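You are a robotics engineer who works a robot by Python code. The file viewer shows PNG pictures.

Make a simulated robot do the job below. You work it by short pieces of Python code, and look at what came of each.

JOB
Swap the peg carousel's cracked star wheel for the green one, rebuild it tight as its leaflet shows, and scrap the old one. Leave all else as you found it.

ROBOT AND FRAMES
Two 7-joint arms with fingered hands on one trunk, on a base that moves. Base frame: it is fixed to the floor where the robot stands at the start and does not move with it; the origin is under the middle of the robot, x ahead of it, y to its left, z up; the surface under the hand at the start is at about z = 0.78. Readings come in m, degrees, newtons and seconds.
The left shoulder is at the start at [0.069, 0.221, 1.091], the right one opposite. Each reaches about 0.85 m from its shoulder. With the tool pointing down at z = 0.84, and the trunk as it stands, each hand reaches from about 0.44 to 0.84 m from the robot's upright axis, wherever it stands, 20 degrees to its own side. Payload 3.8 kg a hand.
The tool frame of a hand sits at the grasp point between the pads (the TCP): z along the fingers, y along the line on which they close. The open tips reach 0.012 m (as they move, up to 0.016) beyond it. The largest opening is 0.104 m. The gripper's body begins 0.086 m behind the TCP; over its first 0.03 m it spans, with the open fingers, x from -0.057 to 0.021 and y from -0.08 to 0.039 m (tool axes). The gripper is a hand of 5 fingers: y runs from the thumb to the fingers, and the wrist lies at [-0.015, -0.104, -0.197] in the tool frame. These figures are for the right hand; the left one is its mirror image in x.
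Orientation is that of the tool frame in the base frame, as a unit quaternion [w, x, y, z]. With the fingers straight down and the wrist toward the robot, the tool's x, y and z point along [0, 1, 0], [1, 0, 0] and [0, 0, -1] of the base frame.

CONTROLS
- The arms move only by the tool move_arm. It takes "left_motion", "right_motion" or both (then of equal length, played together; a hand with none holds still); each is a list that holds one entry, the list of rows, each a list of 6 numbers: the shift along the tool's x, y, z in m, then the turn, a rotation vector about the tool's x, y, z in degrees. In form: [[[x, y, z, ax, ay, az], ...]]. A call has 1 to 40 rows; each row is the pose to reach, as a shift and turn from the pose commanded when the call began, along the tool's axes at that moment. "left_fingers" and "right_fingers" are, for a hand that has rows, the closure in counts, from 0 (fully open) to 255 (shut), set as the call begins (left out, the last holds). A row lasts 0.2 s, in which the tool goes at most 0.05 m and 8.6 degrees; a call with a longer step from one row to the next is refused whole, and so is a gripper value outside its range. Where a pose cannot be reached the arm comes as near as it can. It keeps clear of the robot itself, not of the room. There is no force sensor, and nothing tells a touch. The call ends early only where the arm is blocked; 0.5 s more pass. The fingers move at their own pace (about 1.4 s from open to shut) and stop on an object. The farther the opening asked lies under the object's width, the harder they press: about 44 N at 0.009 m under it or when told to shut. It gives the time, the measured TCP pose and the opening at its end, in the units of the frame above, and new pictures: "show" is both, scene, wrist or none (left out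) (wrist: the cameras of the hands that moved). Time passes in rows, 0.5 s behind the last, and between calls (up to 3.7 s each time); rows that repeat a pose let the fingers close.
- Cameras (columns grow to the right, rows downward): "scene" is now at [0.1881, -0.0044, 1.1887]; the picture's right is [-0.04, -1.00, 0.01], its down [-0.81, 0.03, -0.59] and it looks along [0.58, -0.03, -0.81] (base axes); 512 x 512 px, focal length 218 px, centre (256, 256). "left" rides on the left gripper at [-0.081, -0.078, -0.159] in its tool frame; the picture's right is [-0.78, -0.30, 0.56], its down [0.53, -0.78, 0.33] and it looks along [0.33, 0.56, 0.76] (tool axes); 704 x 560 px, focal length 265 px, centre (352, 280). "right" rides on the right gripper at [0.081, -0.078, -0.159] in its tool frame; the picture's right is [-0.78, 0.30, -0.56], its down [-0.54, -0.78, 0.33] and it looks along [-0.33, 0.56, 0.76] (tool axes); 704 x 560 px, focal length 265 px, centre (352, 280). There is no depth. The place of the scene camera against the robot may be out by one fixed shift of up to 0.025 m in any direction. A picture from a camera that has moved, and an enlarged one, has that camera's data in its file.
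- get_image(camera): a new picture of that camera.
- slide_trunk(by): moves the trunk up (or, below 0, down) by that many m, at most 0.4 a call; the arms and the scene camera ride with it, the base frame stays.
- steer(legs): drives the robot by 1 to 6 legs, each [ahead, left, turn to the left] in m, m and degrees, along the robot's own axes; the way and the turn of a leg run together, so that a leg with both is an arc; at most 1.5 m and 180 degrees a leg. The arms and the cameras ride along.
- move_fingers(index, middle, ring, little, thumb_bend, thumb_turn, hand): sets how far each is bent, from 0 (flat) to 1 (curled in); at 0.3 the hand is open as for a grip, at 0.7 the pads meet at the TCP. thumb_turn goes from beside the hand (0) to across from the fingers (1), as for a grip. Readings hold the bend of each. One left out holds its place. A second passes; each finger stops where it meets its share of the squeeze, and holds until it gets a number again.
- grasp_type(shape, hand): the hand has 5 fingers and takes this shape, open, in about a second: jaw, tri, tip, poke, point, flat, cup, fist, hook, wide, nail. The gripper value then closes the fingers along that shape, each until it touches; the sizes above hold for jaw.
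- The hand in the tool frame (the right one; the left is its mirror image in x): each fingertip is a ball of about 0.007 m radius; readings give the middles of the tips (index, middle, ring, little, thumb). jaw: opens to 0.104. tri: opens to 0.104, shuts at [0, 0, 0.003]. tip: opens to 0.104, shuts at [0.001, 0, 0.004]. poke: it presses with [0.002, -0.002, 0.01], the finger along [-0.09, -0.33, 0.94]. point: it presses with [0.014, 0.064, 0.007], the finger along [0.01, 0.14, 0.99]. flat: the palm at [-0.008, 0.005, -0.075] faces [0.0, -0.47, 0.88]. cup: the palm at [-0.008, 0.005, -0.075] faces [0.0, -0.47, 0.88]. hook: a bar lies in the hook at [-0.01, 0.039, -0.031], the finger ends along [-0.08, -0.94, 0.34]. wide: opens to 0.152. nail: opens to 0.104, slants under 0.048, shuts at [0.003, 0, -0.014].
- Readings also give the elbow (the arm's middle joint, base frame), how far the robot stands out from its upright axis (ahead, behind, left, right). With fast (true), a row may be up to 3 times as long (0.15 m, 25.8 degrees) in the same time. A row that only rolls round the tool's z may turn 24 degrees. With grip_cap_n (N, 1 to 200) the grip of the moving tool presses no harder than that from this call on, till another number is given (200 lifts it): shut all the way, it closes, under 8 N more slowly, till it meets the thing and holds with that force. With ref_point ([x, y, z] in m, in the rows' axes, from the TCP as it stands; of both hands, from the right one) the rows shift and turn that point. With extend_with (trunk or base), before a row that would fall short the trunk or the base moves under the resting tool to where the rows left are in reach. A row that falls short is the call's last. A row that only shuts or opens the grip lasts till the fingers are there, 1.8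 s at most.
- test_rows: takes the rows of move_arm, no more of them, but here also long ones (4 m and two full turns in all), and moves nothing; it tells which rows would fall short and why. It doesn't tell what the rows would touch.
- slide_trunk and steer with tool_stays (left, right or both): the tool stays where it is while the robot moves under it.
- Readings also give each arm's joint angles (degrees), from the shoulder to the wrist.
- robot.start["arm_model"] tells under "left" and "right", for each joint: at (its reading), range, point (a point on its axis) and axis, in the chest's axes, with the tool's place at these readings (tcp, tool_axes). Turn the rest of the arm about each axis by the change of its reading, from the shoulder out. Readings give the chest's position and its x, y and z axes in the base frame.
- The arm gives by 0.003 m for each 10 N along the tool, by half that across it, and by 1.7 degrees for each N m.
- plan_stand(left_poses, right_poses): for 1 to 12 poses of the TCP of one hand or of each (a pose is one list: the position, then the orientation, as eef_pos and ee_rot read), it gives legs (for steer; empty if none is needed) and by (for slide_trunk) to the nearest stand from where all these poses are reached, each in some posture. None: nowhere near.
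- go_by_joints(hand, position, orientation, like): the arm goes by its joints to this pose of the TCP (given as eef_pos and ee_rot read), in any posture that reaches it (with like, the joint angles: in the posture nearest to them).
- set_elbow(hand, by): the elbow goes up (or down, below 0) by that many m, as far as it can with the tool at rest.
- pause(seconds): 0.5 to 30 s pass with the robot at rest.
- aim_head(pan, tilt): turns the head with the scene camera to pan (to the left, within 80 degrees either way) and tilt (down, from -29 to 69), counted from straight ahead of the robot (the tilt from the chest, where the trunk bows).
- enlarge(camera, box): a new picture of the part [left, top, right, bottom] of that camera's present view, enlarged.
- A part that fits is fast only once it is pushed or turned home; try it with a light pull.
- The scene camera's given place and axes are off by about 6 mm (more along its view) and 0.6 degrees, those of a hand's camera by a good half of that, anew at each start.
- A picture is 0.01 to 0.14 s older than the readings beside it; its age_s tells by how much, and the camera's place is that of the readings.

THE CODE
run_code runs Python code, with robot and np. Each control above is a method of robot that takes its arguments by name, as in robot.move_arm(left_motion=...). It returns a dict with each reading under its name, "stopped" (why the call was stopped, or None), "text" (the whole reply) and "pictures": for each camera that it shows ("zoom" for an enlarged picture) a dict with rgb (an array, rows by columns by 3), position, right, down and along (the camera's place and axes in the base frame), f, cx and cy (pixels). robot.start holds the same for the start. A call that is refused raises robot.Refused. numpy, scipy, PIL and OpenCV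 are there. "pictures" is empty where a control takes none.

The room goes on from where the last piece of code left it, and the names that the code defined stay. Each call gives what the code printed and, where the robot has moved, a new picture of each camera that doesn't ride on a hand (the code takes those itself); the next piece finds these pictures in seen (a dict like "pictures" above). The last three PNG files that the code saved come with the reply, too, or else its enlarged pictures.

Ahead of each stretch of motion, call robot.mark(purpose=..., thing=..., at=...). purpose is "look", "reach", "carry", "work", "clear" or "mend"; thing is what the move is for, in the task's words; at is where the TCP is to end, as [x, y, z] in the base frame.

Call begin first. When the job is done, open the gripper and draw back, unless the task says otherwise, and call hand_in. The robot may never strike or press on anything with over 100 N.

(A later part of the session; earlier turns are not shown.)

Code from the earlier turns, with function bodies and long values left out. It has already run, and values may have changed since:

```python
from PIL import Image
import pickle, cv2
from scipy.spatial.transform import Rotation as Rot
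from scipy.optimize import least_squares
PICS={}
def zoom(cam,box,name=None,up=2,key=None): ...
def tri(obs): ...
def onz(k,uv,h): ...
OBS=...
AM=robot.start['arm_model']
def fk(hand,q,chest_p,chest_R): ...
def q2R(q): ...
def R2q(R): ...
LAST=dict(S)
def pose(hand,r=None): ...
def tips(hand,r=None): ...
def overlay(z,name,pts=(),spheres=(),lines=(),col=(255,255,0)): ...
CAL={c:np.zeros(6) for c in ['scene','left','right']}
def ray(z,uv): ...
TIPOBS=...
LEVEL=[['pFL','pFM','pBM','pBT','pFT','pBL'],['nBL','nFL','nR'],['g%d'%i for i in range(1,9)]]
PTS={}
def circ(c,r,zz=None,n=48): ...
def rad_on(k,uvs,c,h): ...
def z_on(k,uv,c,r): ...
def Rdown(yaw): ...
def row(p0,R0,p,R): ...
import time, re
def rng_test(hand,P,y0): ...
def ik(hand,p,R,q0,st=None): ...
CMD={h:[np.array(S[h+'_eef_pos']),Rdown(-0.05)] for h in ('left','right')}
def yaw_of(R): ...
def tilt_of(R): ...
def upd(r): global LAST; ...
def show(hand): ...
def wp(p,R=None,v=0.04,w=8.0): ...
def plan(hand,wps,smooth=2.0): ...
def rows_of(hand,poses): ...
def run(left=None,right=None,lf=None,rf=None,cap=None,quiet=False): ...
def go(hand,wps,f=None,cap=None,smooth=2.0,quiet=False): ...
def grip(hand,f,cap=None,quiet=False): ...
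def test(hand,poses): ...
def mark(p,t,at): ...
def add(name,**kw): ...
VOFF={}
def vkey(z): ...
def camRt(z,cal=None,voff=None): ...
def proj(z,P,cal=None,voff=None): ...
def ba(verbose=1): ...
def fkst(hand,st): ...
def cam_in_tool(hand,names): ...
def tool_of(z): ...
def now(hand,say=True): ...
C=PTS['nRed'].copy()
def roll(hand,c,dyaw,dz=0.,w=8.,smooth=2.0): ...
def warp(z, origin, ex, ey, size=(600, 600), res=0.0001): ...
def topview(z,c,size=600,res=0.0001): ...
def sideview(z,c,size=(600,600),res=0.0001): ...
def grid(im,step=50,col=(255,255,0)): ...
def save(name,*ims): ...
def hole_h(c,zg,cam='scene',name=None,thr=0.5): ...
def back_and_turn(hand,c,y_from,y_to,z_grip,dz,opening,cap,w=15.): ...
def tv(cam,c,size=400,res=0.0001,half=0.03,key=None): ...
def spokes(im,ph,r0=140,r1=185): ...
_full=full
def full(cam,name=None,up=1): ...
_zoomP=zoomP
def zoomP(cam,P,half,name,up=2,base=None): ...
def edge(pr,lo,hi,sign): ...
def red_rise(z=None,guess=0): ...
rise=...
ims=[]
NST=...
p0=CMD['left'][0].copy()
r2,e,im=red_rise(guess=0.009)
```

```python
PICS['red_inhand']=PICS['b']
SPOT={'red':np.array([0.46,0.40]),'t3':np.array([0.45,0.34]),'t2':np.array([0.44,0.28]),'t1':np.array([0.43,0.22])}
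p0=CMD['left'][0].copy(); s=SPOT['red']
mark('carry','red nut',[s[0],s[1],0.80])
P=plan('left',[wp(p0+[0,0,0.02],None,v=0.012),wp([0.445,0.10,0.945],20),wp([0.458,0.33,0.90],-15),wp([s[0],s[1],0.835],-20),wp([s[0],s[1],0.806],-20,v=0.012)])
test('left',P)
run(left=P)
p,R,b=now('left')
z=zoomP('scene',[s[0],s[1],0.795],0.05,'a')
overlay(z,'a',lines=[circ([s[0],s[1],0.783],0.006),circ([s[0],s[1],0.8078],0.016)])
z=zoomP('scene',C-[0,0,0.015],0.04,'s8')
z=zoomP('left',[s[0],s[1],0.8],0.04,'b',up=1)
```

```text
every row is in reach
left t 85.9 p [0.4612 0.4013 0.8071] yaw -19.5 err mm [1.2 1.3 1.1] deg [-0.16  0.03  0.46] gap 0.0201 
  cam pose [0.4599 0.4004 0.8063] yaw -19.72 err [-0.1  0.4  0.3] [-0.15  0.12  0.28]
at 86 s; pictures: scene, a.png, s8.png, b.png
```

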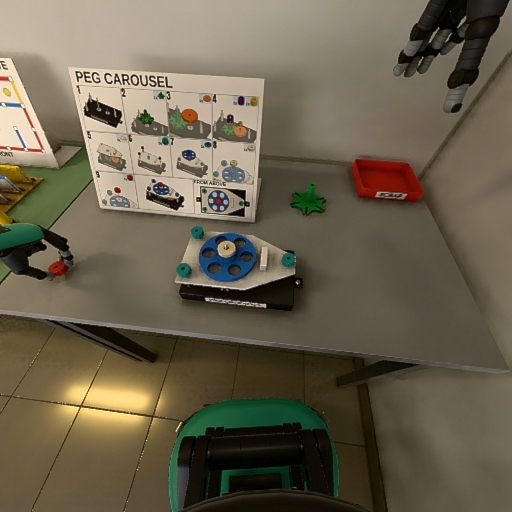

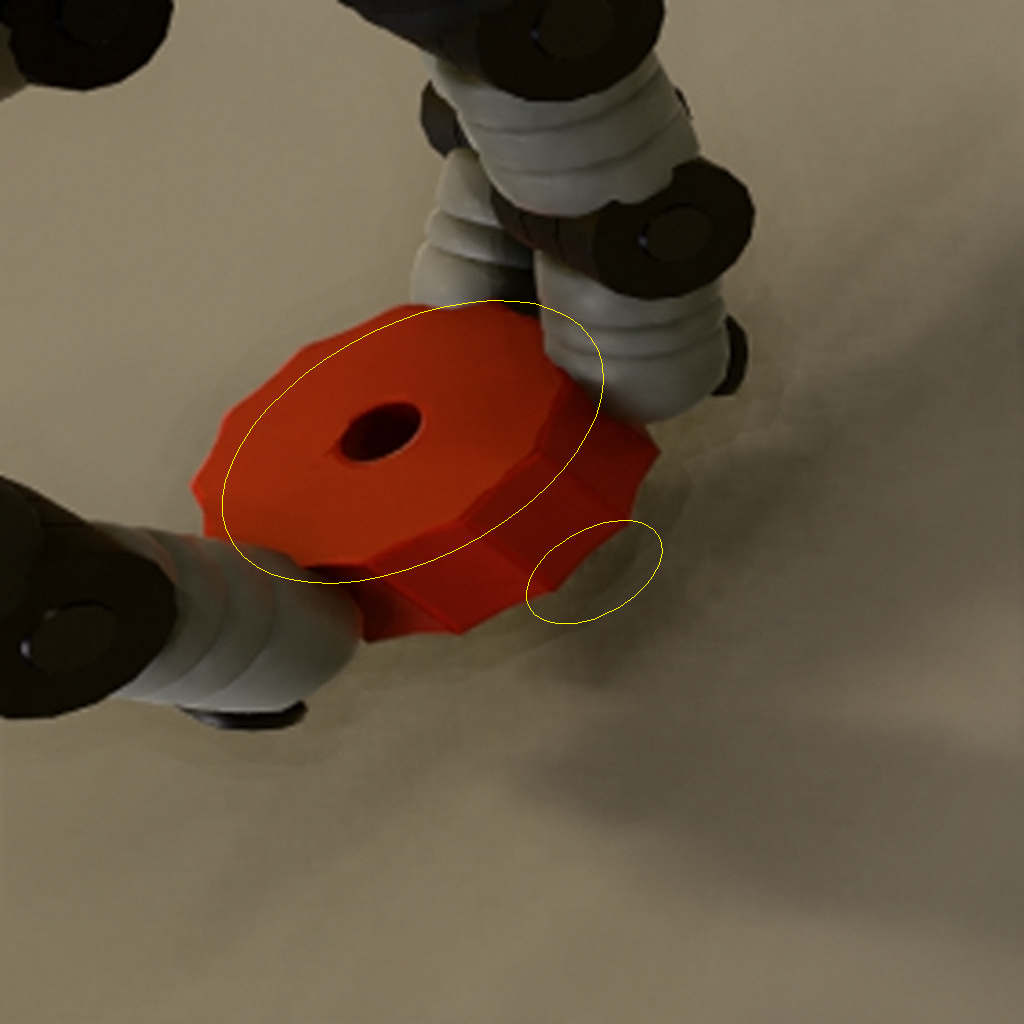

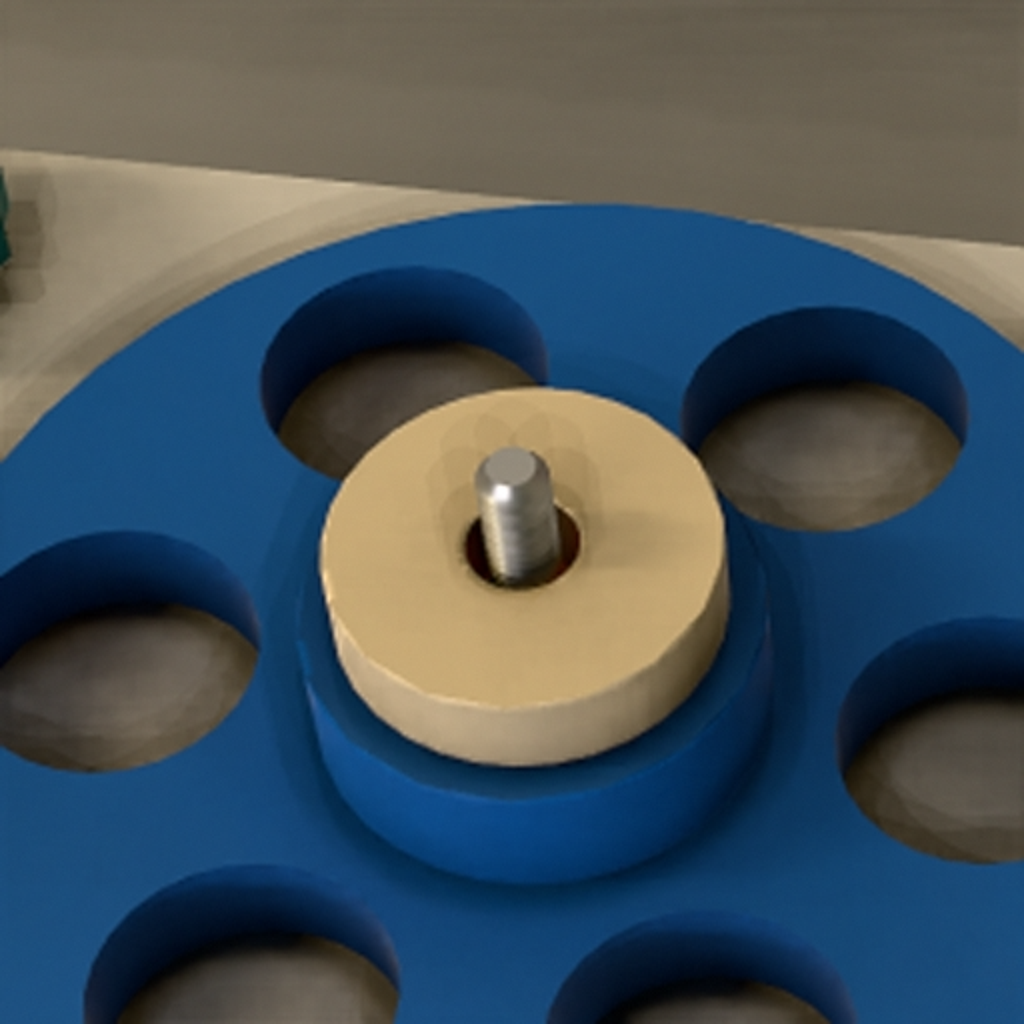

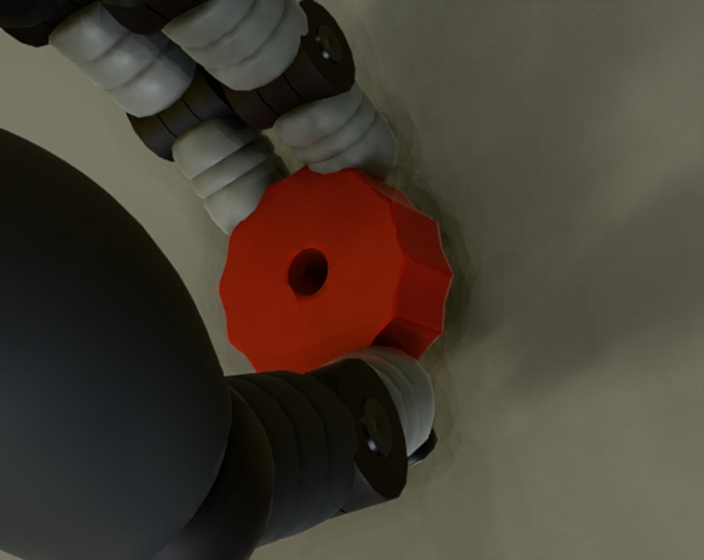

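```python
za=PICS['a']; Pn=tri([(za,(381,432)),(PICS['b'],(308,272))]); print(Pn); Pn=Pn[0]
go('left',[wp([s[0],s[1],0.7985],-20,v=0.004)],smooth=1)
z=zoomP('scene',[s[0],s[1],0.795],0.05,None)
save('a',grid(sideview(za,Pn,(500,700))),grid(sideview(z,Pn,(500,700))))
z=zoomP('left',[s[0],s[1],0.8-0.0075],0.04,'b',up=1)
```

```text
(array([0.4595, 0.4011, 0.8103]), [0.2, 0.2])
left t 86.7 p [0.4599 0.4006 0.7998] yaw -19.5 err mm [-0.1  0.6  1.3] deg [-0.16  0.03  0.46] gap 0.0196
at 87 s; pictures: scene, a.png, b.png
```

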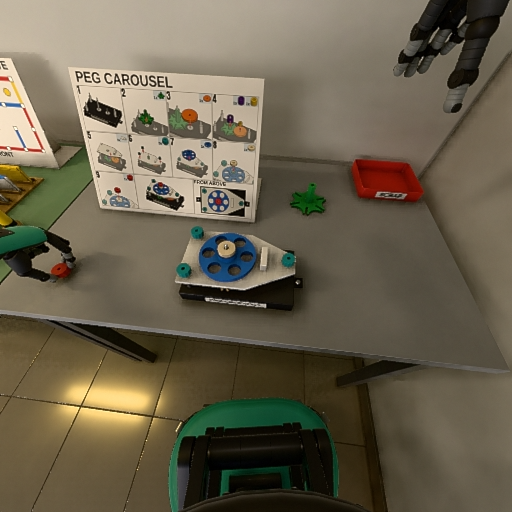

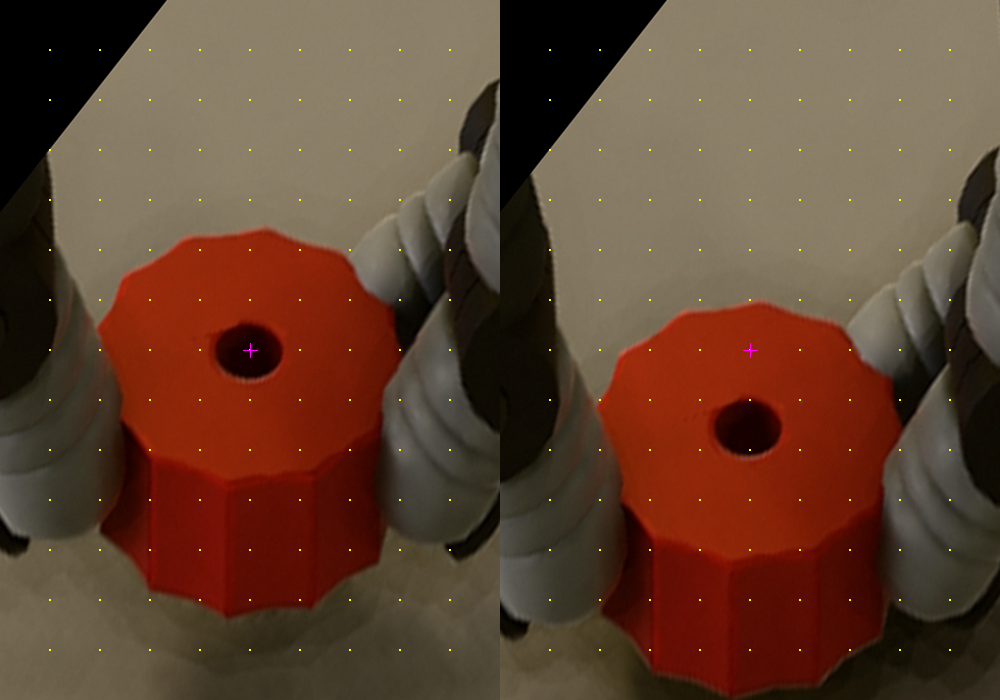

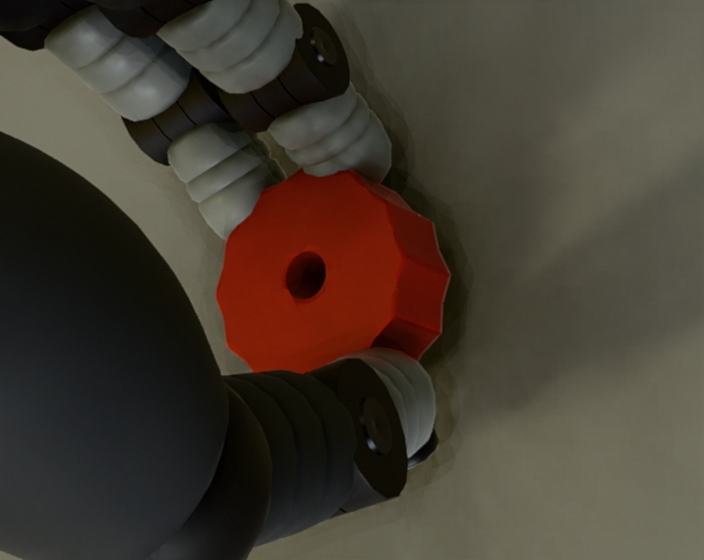

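```python
zb=z
go('left',[wp([s[0],s[1],0.7955],-20,v=0.003)],smooth=1)
z=zoomP('scene',[s[0],s[1],0.795],0.05,None)
save('a',grid(sideview(z,Pn-[0,0,0.0107],(500,700))))
z=zoomP('left',[s[0],s[1],0.8-0.0105],0.04,'b',up=1)
```

```text
left t 87.4 p [0.4604 0.3989 0.7972] yaw -19.5 err mm [ 0.4 -1.1  1.7] deg [-0.16  0.03  0.46] gap 0.0196
at 87 s; pictures: scene, a.png, b.png
```

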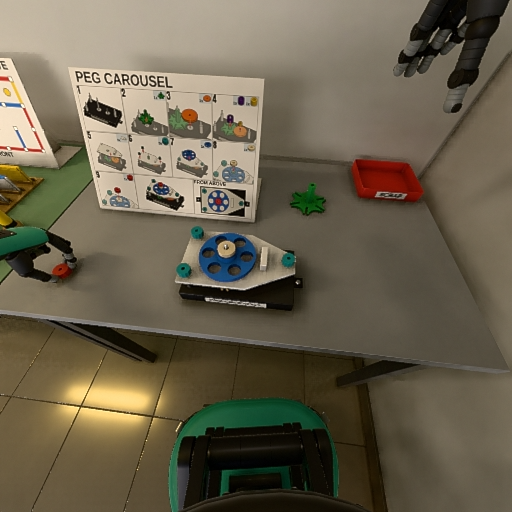

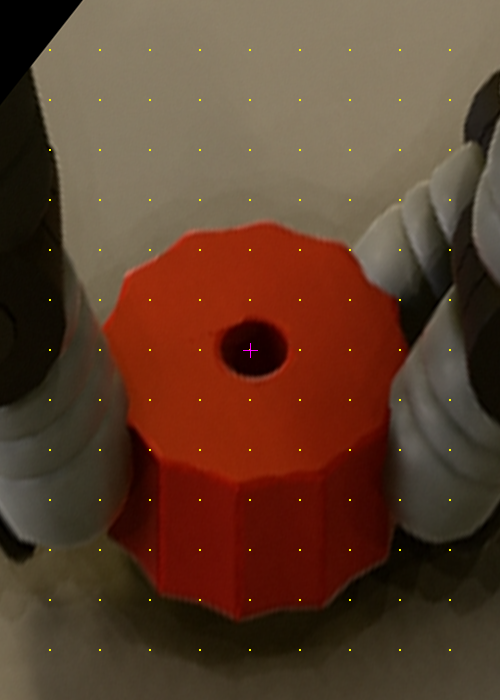

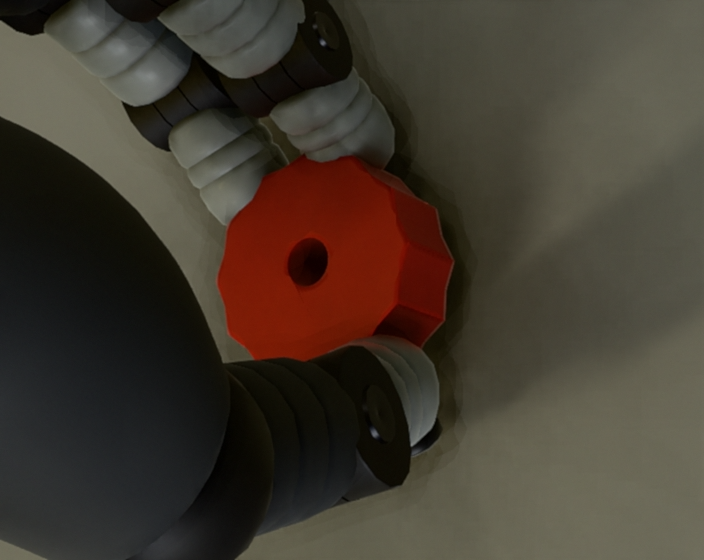

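```python
mark('clear','red nut',[0.46,0.30,0.93])
P=[tuple(CMD['left'])]+plan('left',[wp([s[0],s[1],0.84],-20,v=0.025),wp([0.46,0.30,0.93],-140)])
test('left',P)
run(left=P,lf=132)
z=zoomP('scene',[s[0],s[1],0.795],0.05,None)
save('a',grid(sideview(z,Pn-[0,0,0.0107],(500,700))))
print(LAST['left_joint angles'])
full('left','L2')
z=zoomP('left',[0.44,0.025,0.86],0.09,'l7')
overlay(z,'l7',pts=[PTS[k] for k in PTS])
```

```text
every row is in reach
left t 92.7 p [0.4588 0.2998 0.93  ] yaw -140.0 err mm [-1.2 -0.2  0. ] deg [-0.15 -0.06  0.05] gap 0.0495 
[117.9, 59.7, -106.2, 84.2, 132.0, -104.5, -112.6]
at 93 s; pictures: scene, a.png, L2.png, l7.png
```

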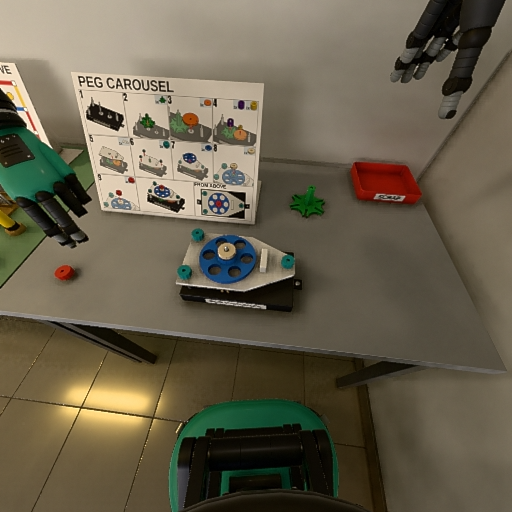

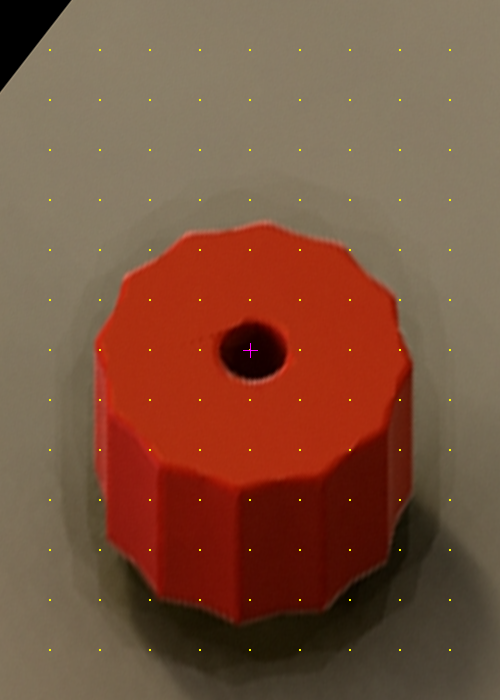

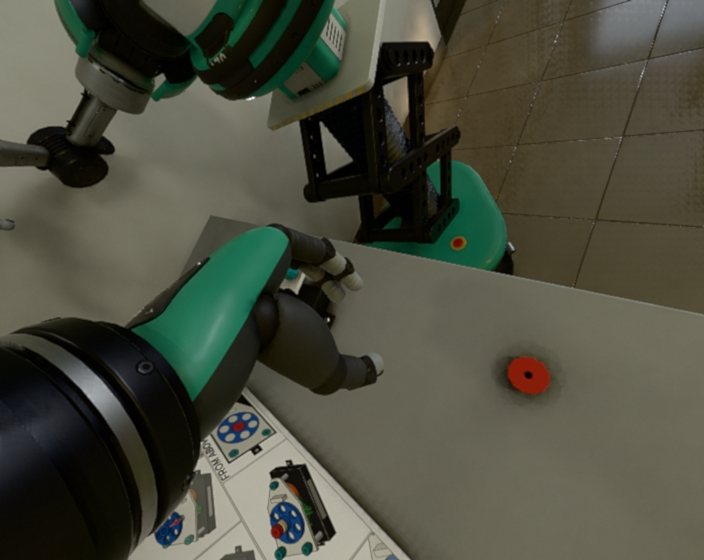

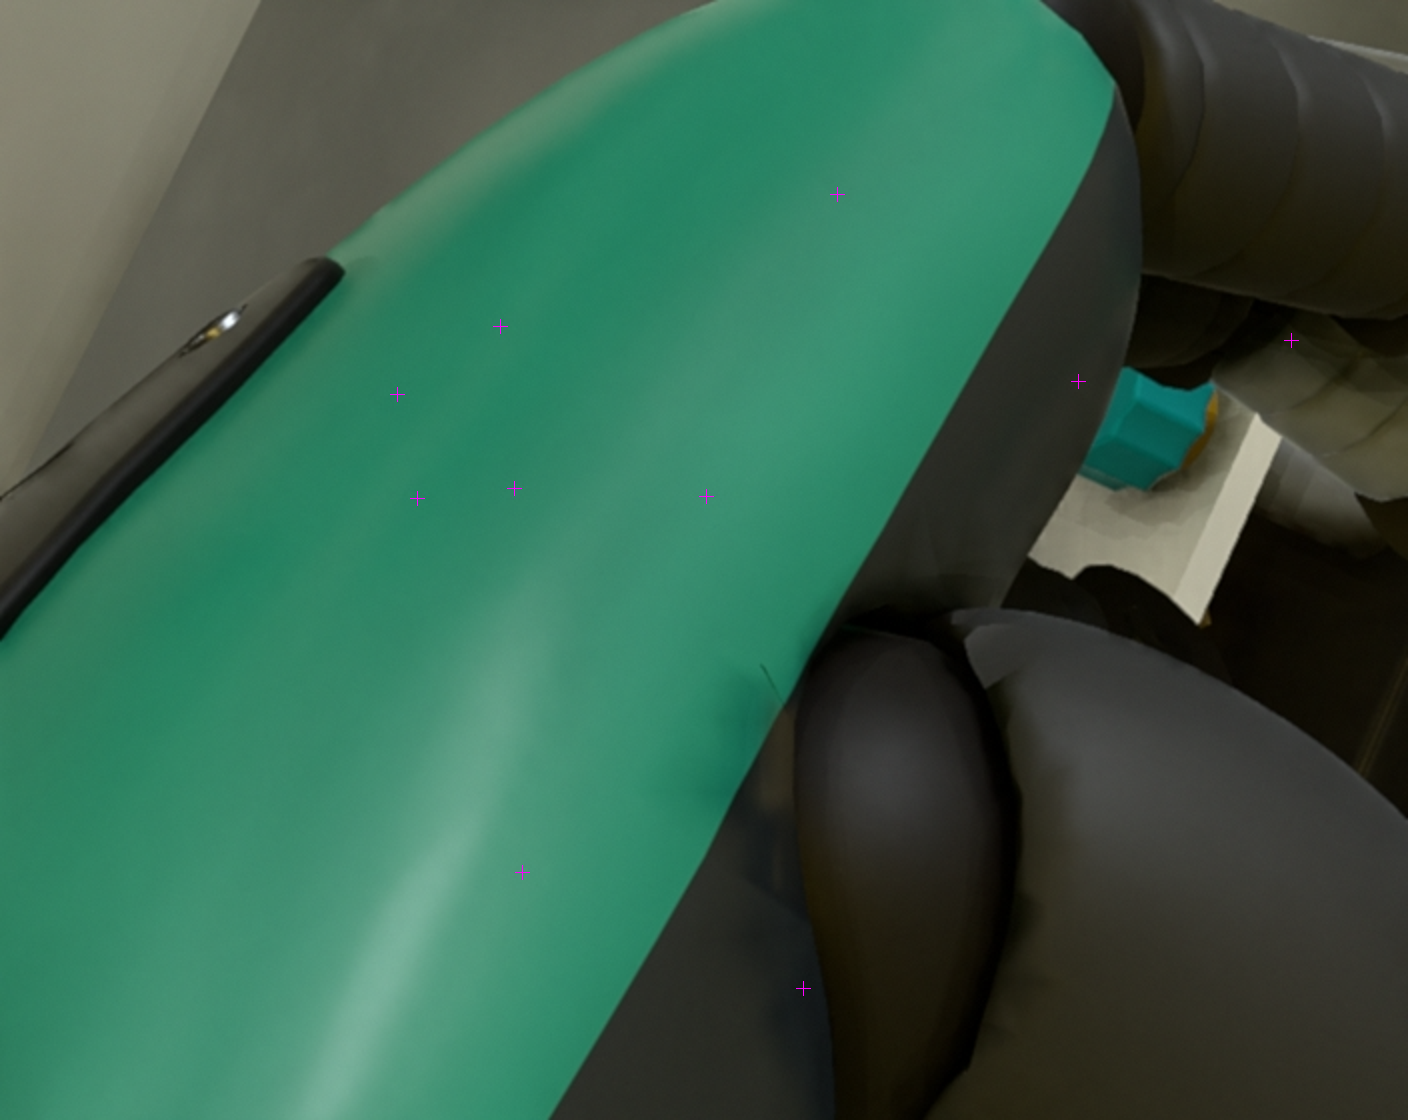

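```python
NUT={'red':np.array([0.4597,0.4009,0.7995])}
for uv in [(362,395),(370,450),(377,505)]: print('wall foot',onz('S0',uv,0.0))
print('corner',onz('S0',(421,172),0.78), [onz('S0',(500,75),h) for h in (1.0,1.05,1.1)])
z=zoom('scene',[300,300,512,512],'a',1)
q=np.array(LAST['right_joint angles'])
for P,y in [((0.44,0.042,0.885),35),((0.5,-0.2,0.80),10),((0.45,-0.35,0.80),0),((0.56,-0.39,0.80),-10),((0.57,-0.29,0.80),0),((0.672,-0.172,0.835),10),((0.74,-0.40,0.86),-20),((0.72,-0.39,0.86),-25)]:
    q,e,pts=ik('right',np.array(P),Rdown(y),q); print(P,y,q.round(0),round(e,1),'elbow',pts[3].round(2),'wrist',pts[5].round(2))
```

```text
wall foot [ 0.2341 -0.5151  0.    ]
wall foot [ 0.0414 -0.4843  0.    ]
wall foot [-0.1127 -0.4558  0.    ]
corner [ 0.8251 -0.5885  0.78  ] [array([ 0.9798, -0.7669,  1.    ]), array([ 0.7868, -0.5767,  1.05  ]), array([ 0.5937, -0.3864,  1.1   ])]
(0.44, 0.042, 0.885) 35 [  74.   29.  -67.  123. -134.   85. -133.] 0.0 elbow [ 0.31 -0.34  0.98] wrist [ 0.36 -0.03  1.08]
(0.5, -0.2, 0.8) 10 [  63.   67.  -65.  124. -136.   63. -129.] 0.0 elbow [ 0.18 -0.48  1.01] wrist [ 0.4  -0.23  1.  ]
(0.45, -0.35, 0.8) 0 [  60.   96.  -68.  128. -128.   44. -130.] 0.0 elbow [ 0.07 -0.51  1.1 ] wrist [ 0.35 -0.37  1.  ]
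(0.56, -0.39, 0.8) -10 [  66.   77.  -65.  104. -126.   53. -134.] 0.0 elbow [ 0.15 -0.5   1.05] wrist [ 0.45 -0.39  1.  ]
(0.57, -0.29, 0.8) 0 [  68.   68.  -66.  107. -129.   58. -134.] 0.0 elbow [ 0.19 -0.48  1.03] wrist [ 0.47 -0.31  1.  ]
(0.672, -0.172, 0.835) 10 [  81.   40.  -69.   82. -126.   63. -148.] 0.0 elbow [ 0.3  -0.39  1.01] wrist [ 0.57 -0.2   1.03]
(0.74, -0.4, 0.86) -20 [  88.   39.  -66.   48. -125.   61. -150.] 0.0 elbow [ 0.31 -0.38  1.04] wrist [ 0.64 -0.38  1.06]
(0.72, -0.39, 0.86) -25 [  86.   44.  -67.   59. -129.   65. -138.] 0.0 elbow [ 0.29 -0.4   1.04] wrist [ 0.62 -0.36  1.06]
at 93 s; pictures: a.png
```

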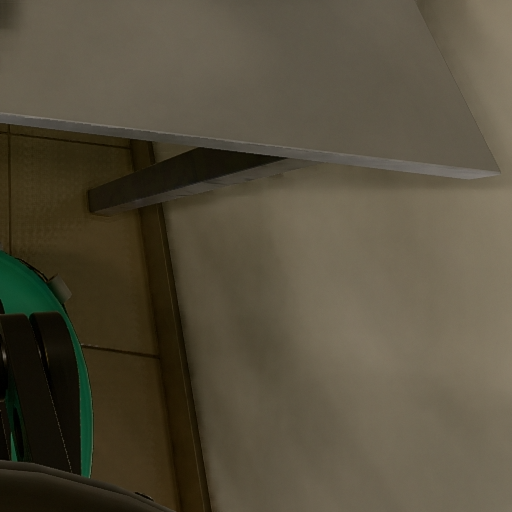

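```python
za=PICS['a']
for uv in [(131,141),(157,315),(179,458)]: print('skirting foot',onz(za,uv,0.0))
for h in (0.06,0.08,0.1): print(h,[onz(za,uv,h) for uv in [(151,141),(183,340),(211,508)]])
print('table corner',onz(za,(501,171),0.781),onz(za,(417,0),0.781))
full('right','b')
Image.fromarray(PICS['L1']['rgb']).resize((1408,1120),Image.BICUBIC).save('c.png')
```

```text
skirting foot [ 0.3931 -0.5284  0.    ]
skirting foot [ 0.1062 -0.4855  0.    ]
skirting foot [-0.0719 -0.4599  0.    ]
0.06 [array([ 0.3814, -0.5424,  0.06  ]), array([ 0.0763, -0.4937,  0.06  ]), array([-0.1111, -0.4652,  0.06  ])]
0.08 [array([ 0.3781, -0.5328,  0.08  ]), array([ 0.0784, -0.485 ,  0.08  ]), array([-0.1058, -0.457 ,  0.08  ])]
0.1 [array([ 0.3749, -0.5232,  0.1   ]), array([ 0.0804, -0.4762,  0.1   ]), array([-0.1004, -0.4488,  0.1   ])]
table corner [ 0.2326 -0.4481  0.781 ] [ 0.3662 -0.4712  0.781 ]
at 93 s; pictures: b.png, c.png
```

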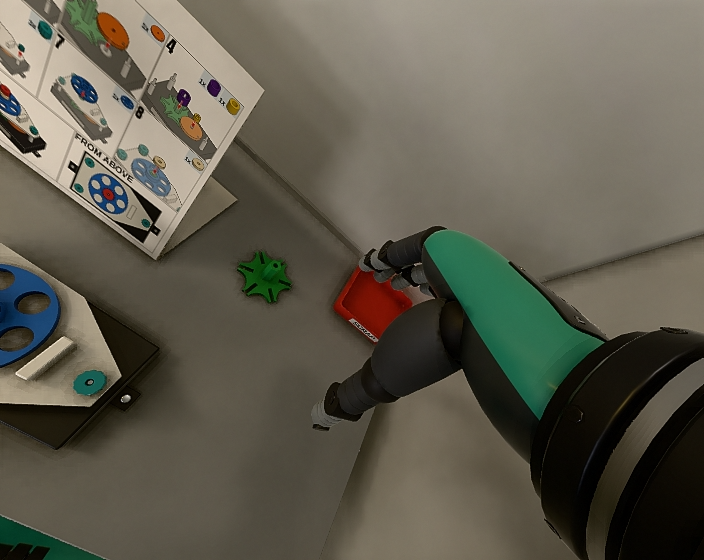

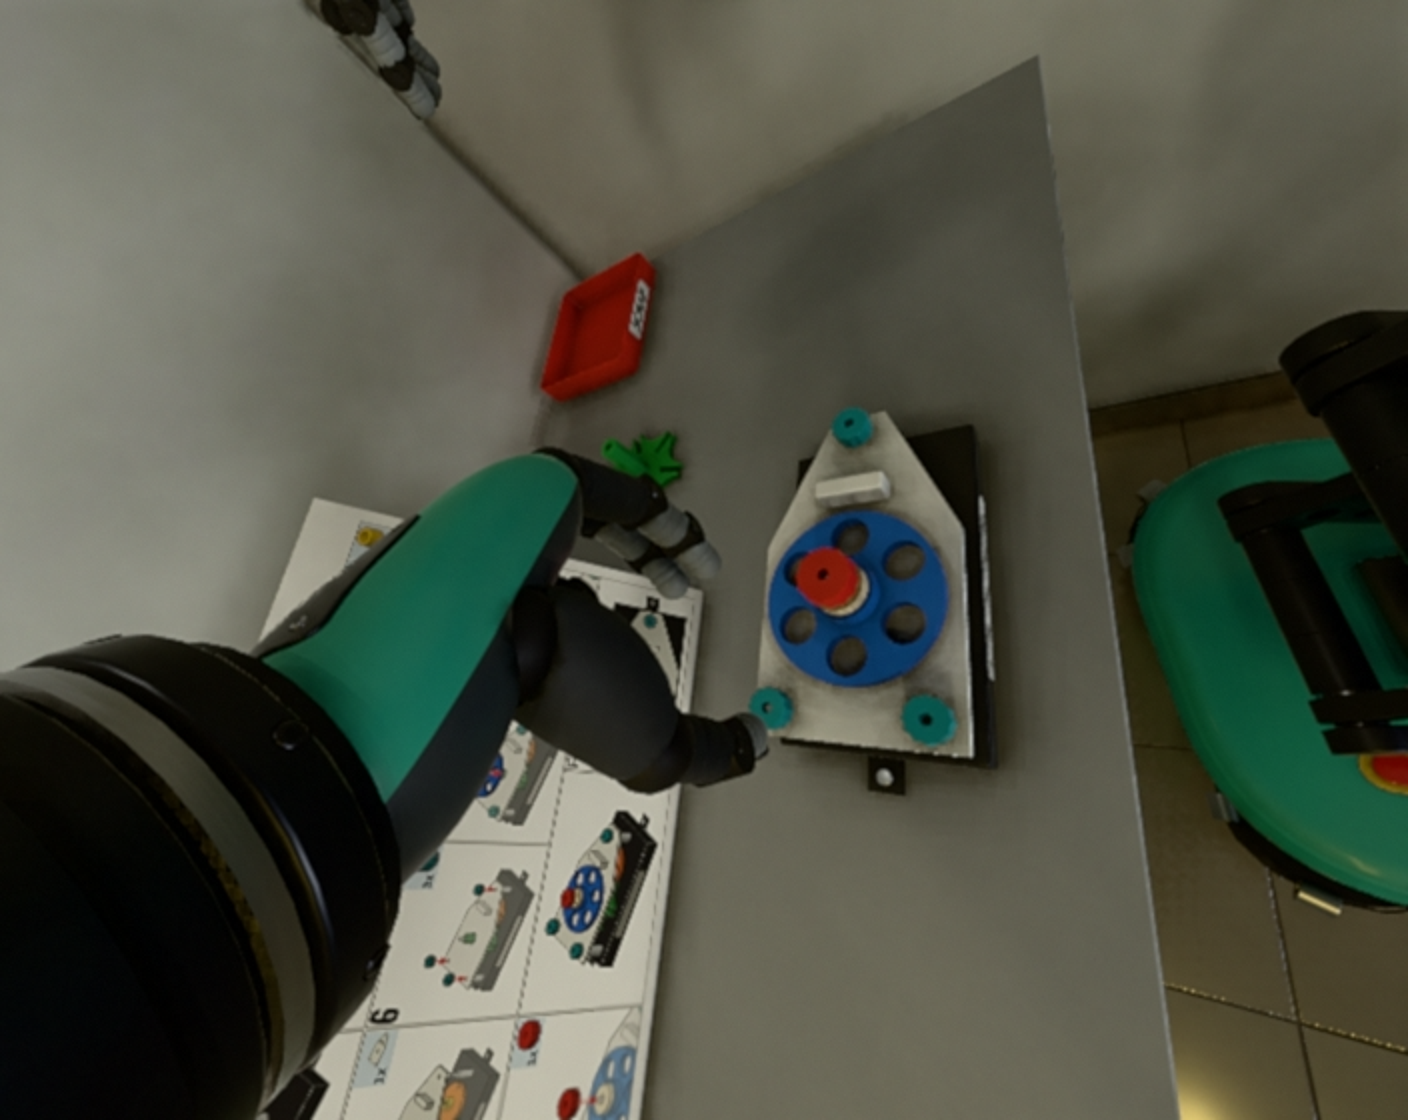

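```python
def dik(hand,poses,q0=None,sub=4):
    q=np.array(q0 if q0 is not None else LAST[hand+'_joint angles'],float); cp=np.array(LAST['chest position']); cR=np.array(LAST['chest axes']).T
    rg=np.array(AM[hand]['range']); out=[]
    for p,R in poses:
        for it in range(6):
            a,b,pts=fk(hand,q,cp,cR)
            e=np.concatenate([p-a,Rot.from_matrix(R@b.T).as_rotvec()]); J=np.zeros((6,7))
            for j in range(7):
                dq=q.copy();dq[j]+=0.01;a2,b2,_=fk(hand,dq,cp,cR)
                J[:,j]=np.concatenate([a2-a,Rot.from_matrix(b2@b.T).as_rotvec()])/0.01
            d=np.linalg.pinv(J)@e; free=~(((q<=rg[:,0])&(d<0))|((q>=rg[:,1])&(d>0)))
            d=np.zeros(7); d[free]=np.linalg.pinv(J[:,free],1e-3)@e
            q=np.clip(q+np.clip(d,-10,10),rg[:,0],rg[:,1])
        a,b,pts=fk(hand,q,cp,cR); out.append((q.copy(),pts[3],pts[5],np.linalg.norm(a-p)))
    return out
for P_,y in [((0.44,-0.21),-80),((0.44,-0.21),-100),((0.36,-0.17),-80),((0.55,-0.12),-70),((0.55,-0.19),-60),((0.36,-0.24),-80)]:
    P=plan('left',[wp([0.44,0.04,0.93],-100),wp([P_[0],P_[1],0.92],y),wp([P_[0],P_[1],0.79],y)])
    o=dik('left',P); print(P_,y,o[-1][0].round(0),o[-1][1].round(2),round(max(x[3] for x in o),4),end=' '); test('left',P)
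```

```text
(0.44, -0.21) -80 [ 117.   -6. -124.   84.  116.  -21.   -4.] [0.35 0.17 1.15] 0.0 every row is in reach
(0.44, -0.21) -100 [ 105.   -3. -112.   73.  125.  -38.  -42.] [0.36 0.18 1.1 ] 0.0 every row is in reach
(0.36, -0.17) -80 [ 144.  -19. -140.  107.  107.    8.   30.] [0.28 0.11 1.26] 0.0 every row is in reach
(0.55, -0.12) -70 [ 111.    7. -121.   75.  119.  -28.  -17.] [0.36 0.23 1.12] 0.0 every row is in reach
(0.55, -0.19) -60 [ 114.   -8. -128.   66.  117.  -24.    5.] [0.35 0.16 1.13] 0.0 every row is in reach
(0.36, -0.24) -80 [ 133.  -20. -131.   93.  110.   -7.   23.] [0.31 0.1  1.21] 0.0 every row is in reach
at 93 s; pictures: scene
```

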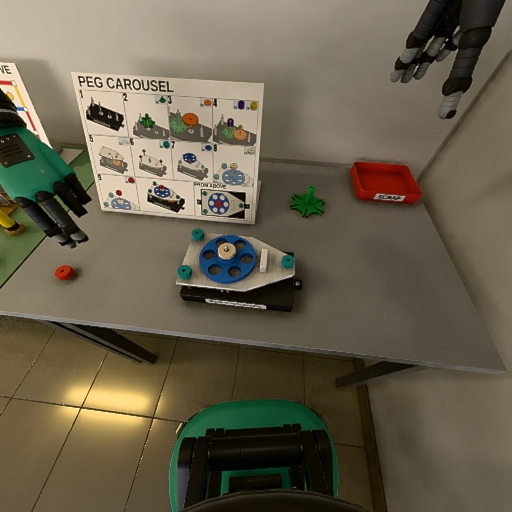

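```python
mark('reach','washer',[C[0],C[1],0.8845])
go('left',[wp([C[0],C[1]+0.02,0.935],-103),wp([C[0],C[1],0.912],-100,v=0.015)])
print(LAST['left_joint angles'])
p,R,b=now('left')
z=zoomP('left',[0.44,0.025,0.87],0.12,'l8',base=b)
overlay(z,'l8',pts=[PTS[k] for k in PTS])
z=zoomP('left',[C[0],C[1],0.883],0.035,'l9',base=b)
```

```text
left t 95.2 p [0.4419 0.042  0.9108] yaw -99.8 err mm [ 1.2 -0.5 -1.2] deg [ 0.1  -0.12  0.24] gap 0.0495 
[121.6, 44.9, -110.2, 108.1, 129.9, -54.0, -51.6]
  cam pose [0.4405 0.0415 0.9114] yaw -99.77 err [-0.2 -1.  -0.6] [ 0.25 -0.03  0.23]
at 95 s; pictures: scene, l8.png, l9.png
```

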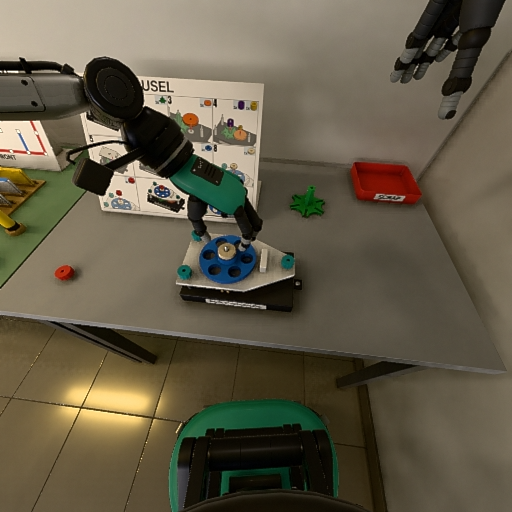

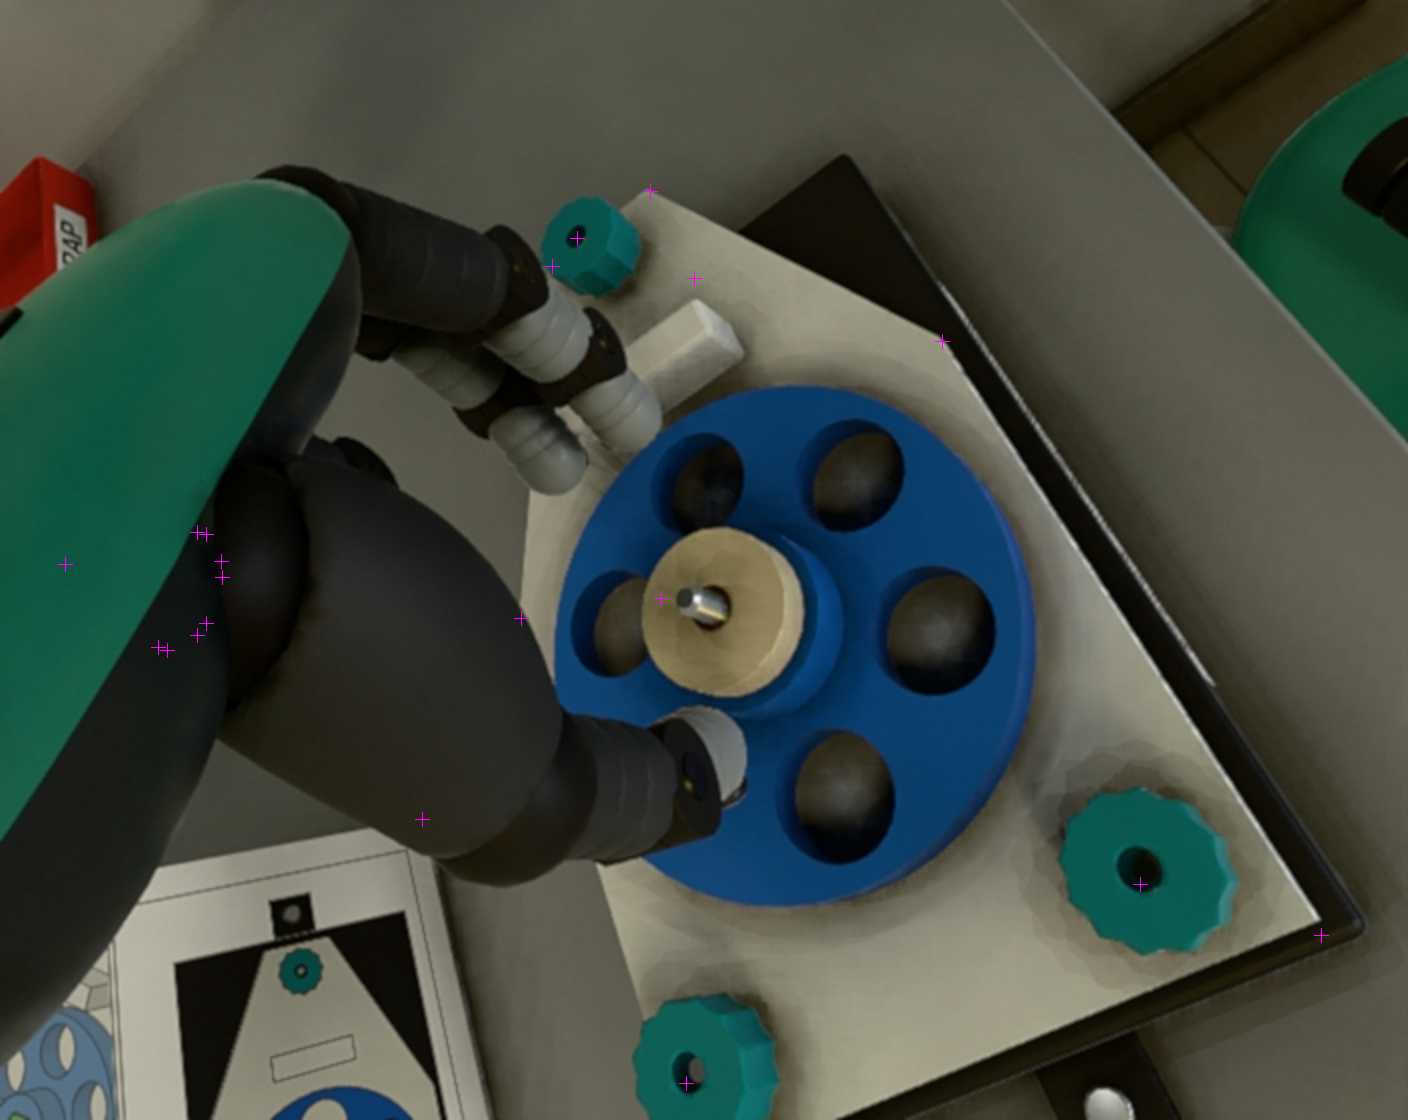

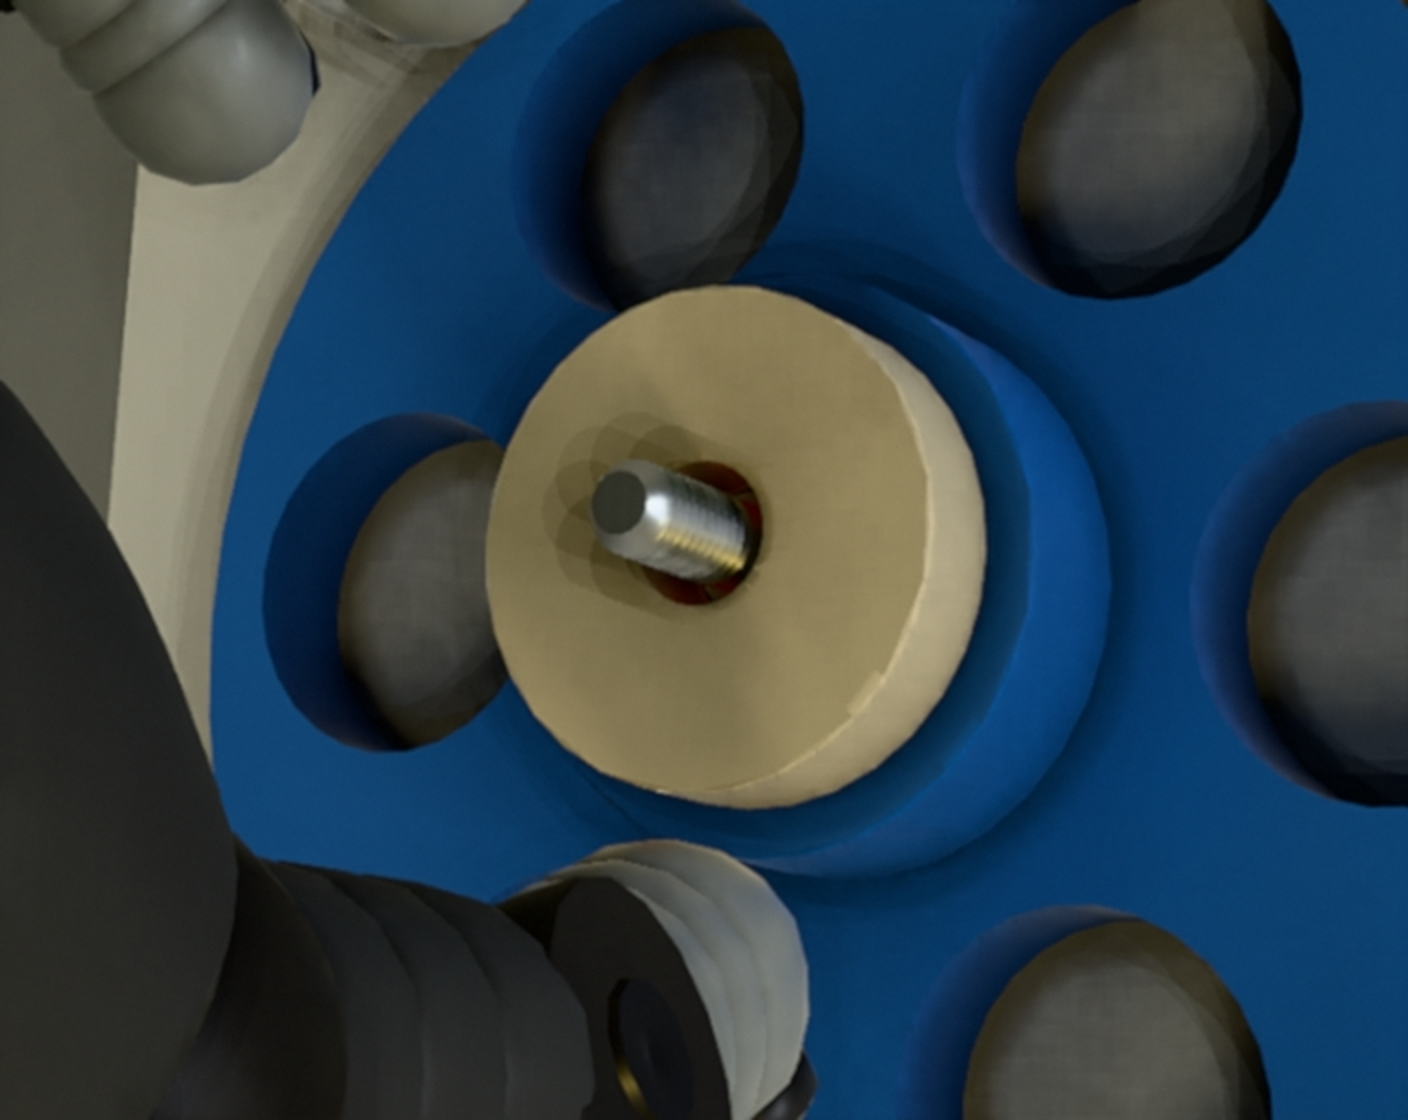

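```python
import inspect
def ba(verbose=1,sh=0.0007):
    keys=list(OBS); cams=['scene','left','right']
    byv={}
    for i,k in enumerate(keys):
        for n,uv in OBS[k]: byv.setdefault(n,[]).append((i,uv))
    vks=sorted({vkey(PICS[n]) for n in byv})
    sig=np.array([[.0007]*3+[.0002 if v[0]=='scene' else sh]*3 for v in vks])
    P0=[PTS[k] if k in PTS else (tri(OBS[k])[0] if len(OBS[k])>1 else onz(*OBS[k][0],0.85)) for k in keys]
    x0=np.concatenate([CAL[c] for c in cams]+P0+[VOFF.get(v,np.zeros(6)) for v in vks]); n1=18+3*len(keys)
    def f(x):
        cal={c:x[6*i:6*i+6] for i,c in enumerate(cams)}; PP=x[18:n1].reshape(-1,3); P=dict(zip(keys,PP)); r=[]
        vo=dict(zip(vks,x[n1:].reshape(-1,6)))
        for n,L in byv.items():
            z=PICS[n]; r.append(((proj(z,PP[[i for i,_ in L]],cal,vo)-np.array([uv for _,uv in L]))/(z['f']*z['up'])/0.0008).ravel())
        for n,h,uvs in TIPOBS:
            z=PICS[n]; T=tips(h,z['st'])
            r.append(((proj(z,T,cal,{})-np.array(uvs))/(z['f']*z['up'])/0.012).ravel())
        for L in LEVEL:
            zz=np.array([P[k][2] for k in L]); r.append((zz-zz.mean())/0.0002)
        for L in PLUMB:
            zz=np.array([P[k][:2] for k in L]); r.append(((zz-zz.mean(0))/0.0001).ravel())
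        r.append(cal['scene']/np.array([.01]*3+[.02]*3))
        for c in cams[1:]: r.append(cal[c]/np.array([.005]*3+[.002,.002,.004]))
        r.append((x[n1:].reshape(-1,6)/sig).ravel())
        return np.concatenate(r)
    s=least_squares(f,x0,x_scale=0.001,loss='soft_l1',f_scale=2)
    for i,c in enumerate(cams): CAL[c]=s.x[6*i:6*i+6]
    PTS.update(zip(keys,s.x[18:n1].reshape(-1,3))); VOFF.update(zip(vks,s.x[n1:].reshape(-1,6)))
    sd=np.sqrt(np.diag(np.linalg.pinv(s.jac.T@s.jac)))
    if verbose:
        print('cost',round(s.cost,1),len(s.fun))
        for i,c in enumerate(cams): print(c,np.degrees(CAL[c][:3]).round(2),(CAL[c][3:]*1000).round(2),'sd',np.degrees(sd[6*i:6*i+3]).round(2),(sd[6*i+3:6*i+6]*1000).round(2))
        for i,k in enumerate(keys):
            e=max(np.linalg.norm(proj(PICS[n],PTS[k])-uv) for n,uv in OBS[k])
            if not re.match(r'g\d',k) and (k[0] in 'nsg' or e>3 or k=='pFL'): print(k,PTS[k],(sd[18+3*i:21+3*i]*1000).round(1),'maxres %.1f'%e)
        if verbose>1:
            for v in vks: print(v[0],[n for n in byv if vkey(PICS[n])==v],np.degrees(VOFF[v][:3]).round(2),(VOFF[v][3:]*1000).round(2))
PLUMB=[['nRed','stC']]
add('l8',nR=(576,236),nFL=(1139,870),nBL=(689,1072),pFL=(1321,919),pFM=(942,337),pFT=(650,188),bFR=(845,155),bFL=(1362,926))
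add('l9',stC=(619,502)); add('s8',stC=(511,465)); add('l5',nRed=(710,549)); add('s2',nRed=(493,358)); add('s3',nFL=(447,377),pFL=(248,671)); add('s4',nR=(781,456),pFT=(905,729),scR=(965,906))
del OBS['bFR'],OBS['bFL']
ba(2)
```

```text
cost 36.4 303
scene [-0.35  0.65 -0.06] [-10.06 -14.33  -7.83] sd [0.13 0.14 0.13] [1.18 1.05 0.77]
left [-0.2  -0.11  0.31] [ 0.15  3.17 -5.31] sd [0.12 0.08 0.13] [0.6  0.69 0.72]
right [-0.06 -0.11  0.1 ] [-1.37  0.79  0.18] sd [0.16 0.18 0.14] [1.11 1.03 1.19]
pFL [0.392  0.136  0.8514] [0.5 0.4 1.3] maxres 5.1
pFM [0.3725 0.0121 0.8513] [0.5 0.6 1.3] maxres 4.4
nBL [0.4957 0.1045 0.8704] [0.5 0.4 1.2] maxres 0.7
nFL [0.4068 0.1185 0.8703] [0.4 0.4 1.2] maxres 5.3
nR [ 0.4226 -0.0715  0.8703] [0.6 0.7 1.2] maxres 4.4
nRed [0.4405 0.0423 0.9012] [0.4 0.4 1.1] maxres 0.9
scR [ 0.417  -0.1034  0.7877] [0.7 0.9 1.6] maxres 1.7
gTop [ 0.6724 -0.1725  0.8421] [1.4 1.1 1.6] maxres 0.6
stC [0.4405 0.0423 0.8932] [0.5 0.4 1.2] maxres 1.5
left ['l2'] [-0.02 -0.01 -0.04] [ 0.83  0.03 -0.07]
left ['l8', 'l9'] [0.02 0.02 0.07] [ 0.    0.82 -0.92]
left ['l0', 'l1'] [0.   0.   0.01] [ 0.15 -0.22 -0.1 ]
left ['l5'] [-0. -0.  0.] [-0.36  0.15 -0.02]
left ['l4'] [-0.01  0.    0.  ] [-0.18  0.61  0.1 ]
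left ['l3'] [-0.   -0.02 -0.03] [-0.11 -0.41  0.66]
right ['r0', 'r1'] [ 0. -0.  0.] [-0.01 -0.1   0.01]
scene ['s0', 's3', 's4', 's2', 's1'] [-0.01  0.   -0.01] [-0.    0.04 -0.01]
scene ['s8'] [ 0.01 -0.    0.  ] [-0.01 -0.05 -0.  ]
at 95 s; pictures: none, as the robot has not moved
```

```python
C=PTS['nRed'].copy()
go('left',[wp([C[0]-0.0003,C[1]+0.0003,0.8842],-100,v=0.012)])
za=zoomP('scene',[C[0],C[1],0.88],0.04,None)
grip('left',255,cap=12)
print(LAST['left_fingertips'])
zb=zoomP('scene',[C[0],C[1],0.88],0.04,None)
save('a',grid(sideview(za,[C[0],C[1],0.8822],(800,700))),grid(sideview(zb,[C[0],C[1],0.8822],(800,700))))
z=zoomP('left',[C[0],C[1],0.882],0.035,'w0',up=1)
```

```text
left t 96.6 p [0.4412 0.0433 0.8846] yaw -99.8 err mm [1.  0.7 0.4] deg [ 0.09 -0.24  0.24] gap 0.0495 
left t 98.1 p [0.4401 0.043  0.885 ] yaw -99.8 err mm [-0.1  0.4  0.8] deg [-0.01 -0.11  0.24] gap 0.0218 
[[-0.0089, 0.0161, 0.004], [0.0083, 0.02, 0.0042], [0.0253, -0.0073, -0.0561], [0.0364, -0.0081, -0.0627], [0.0001, -0.0186, 0.0031]]
at 98 s; pictures: scene, a.png, w0.png
```

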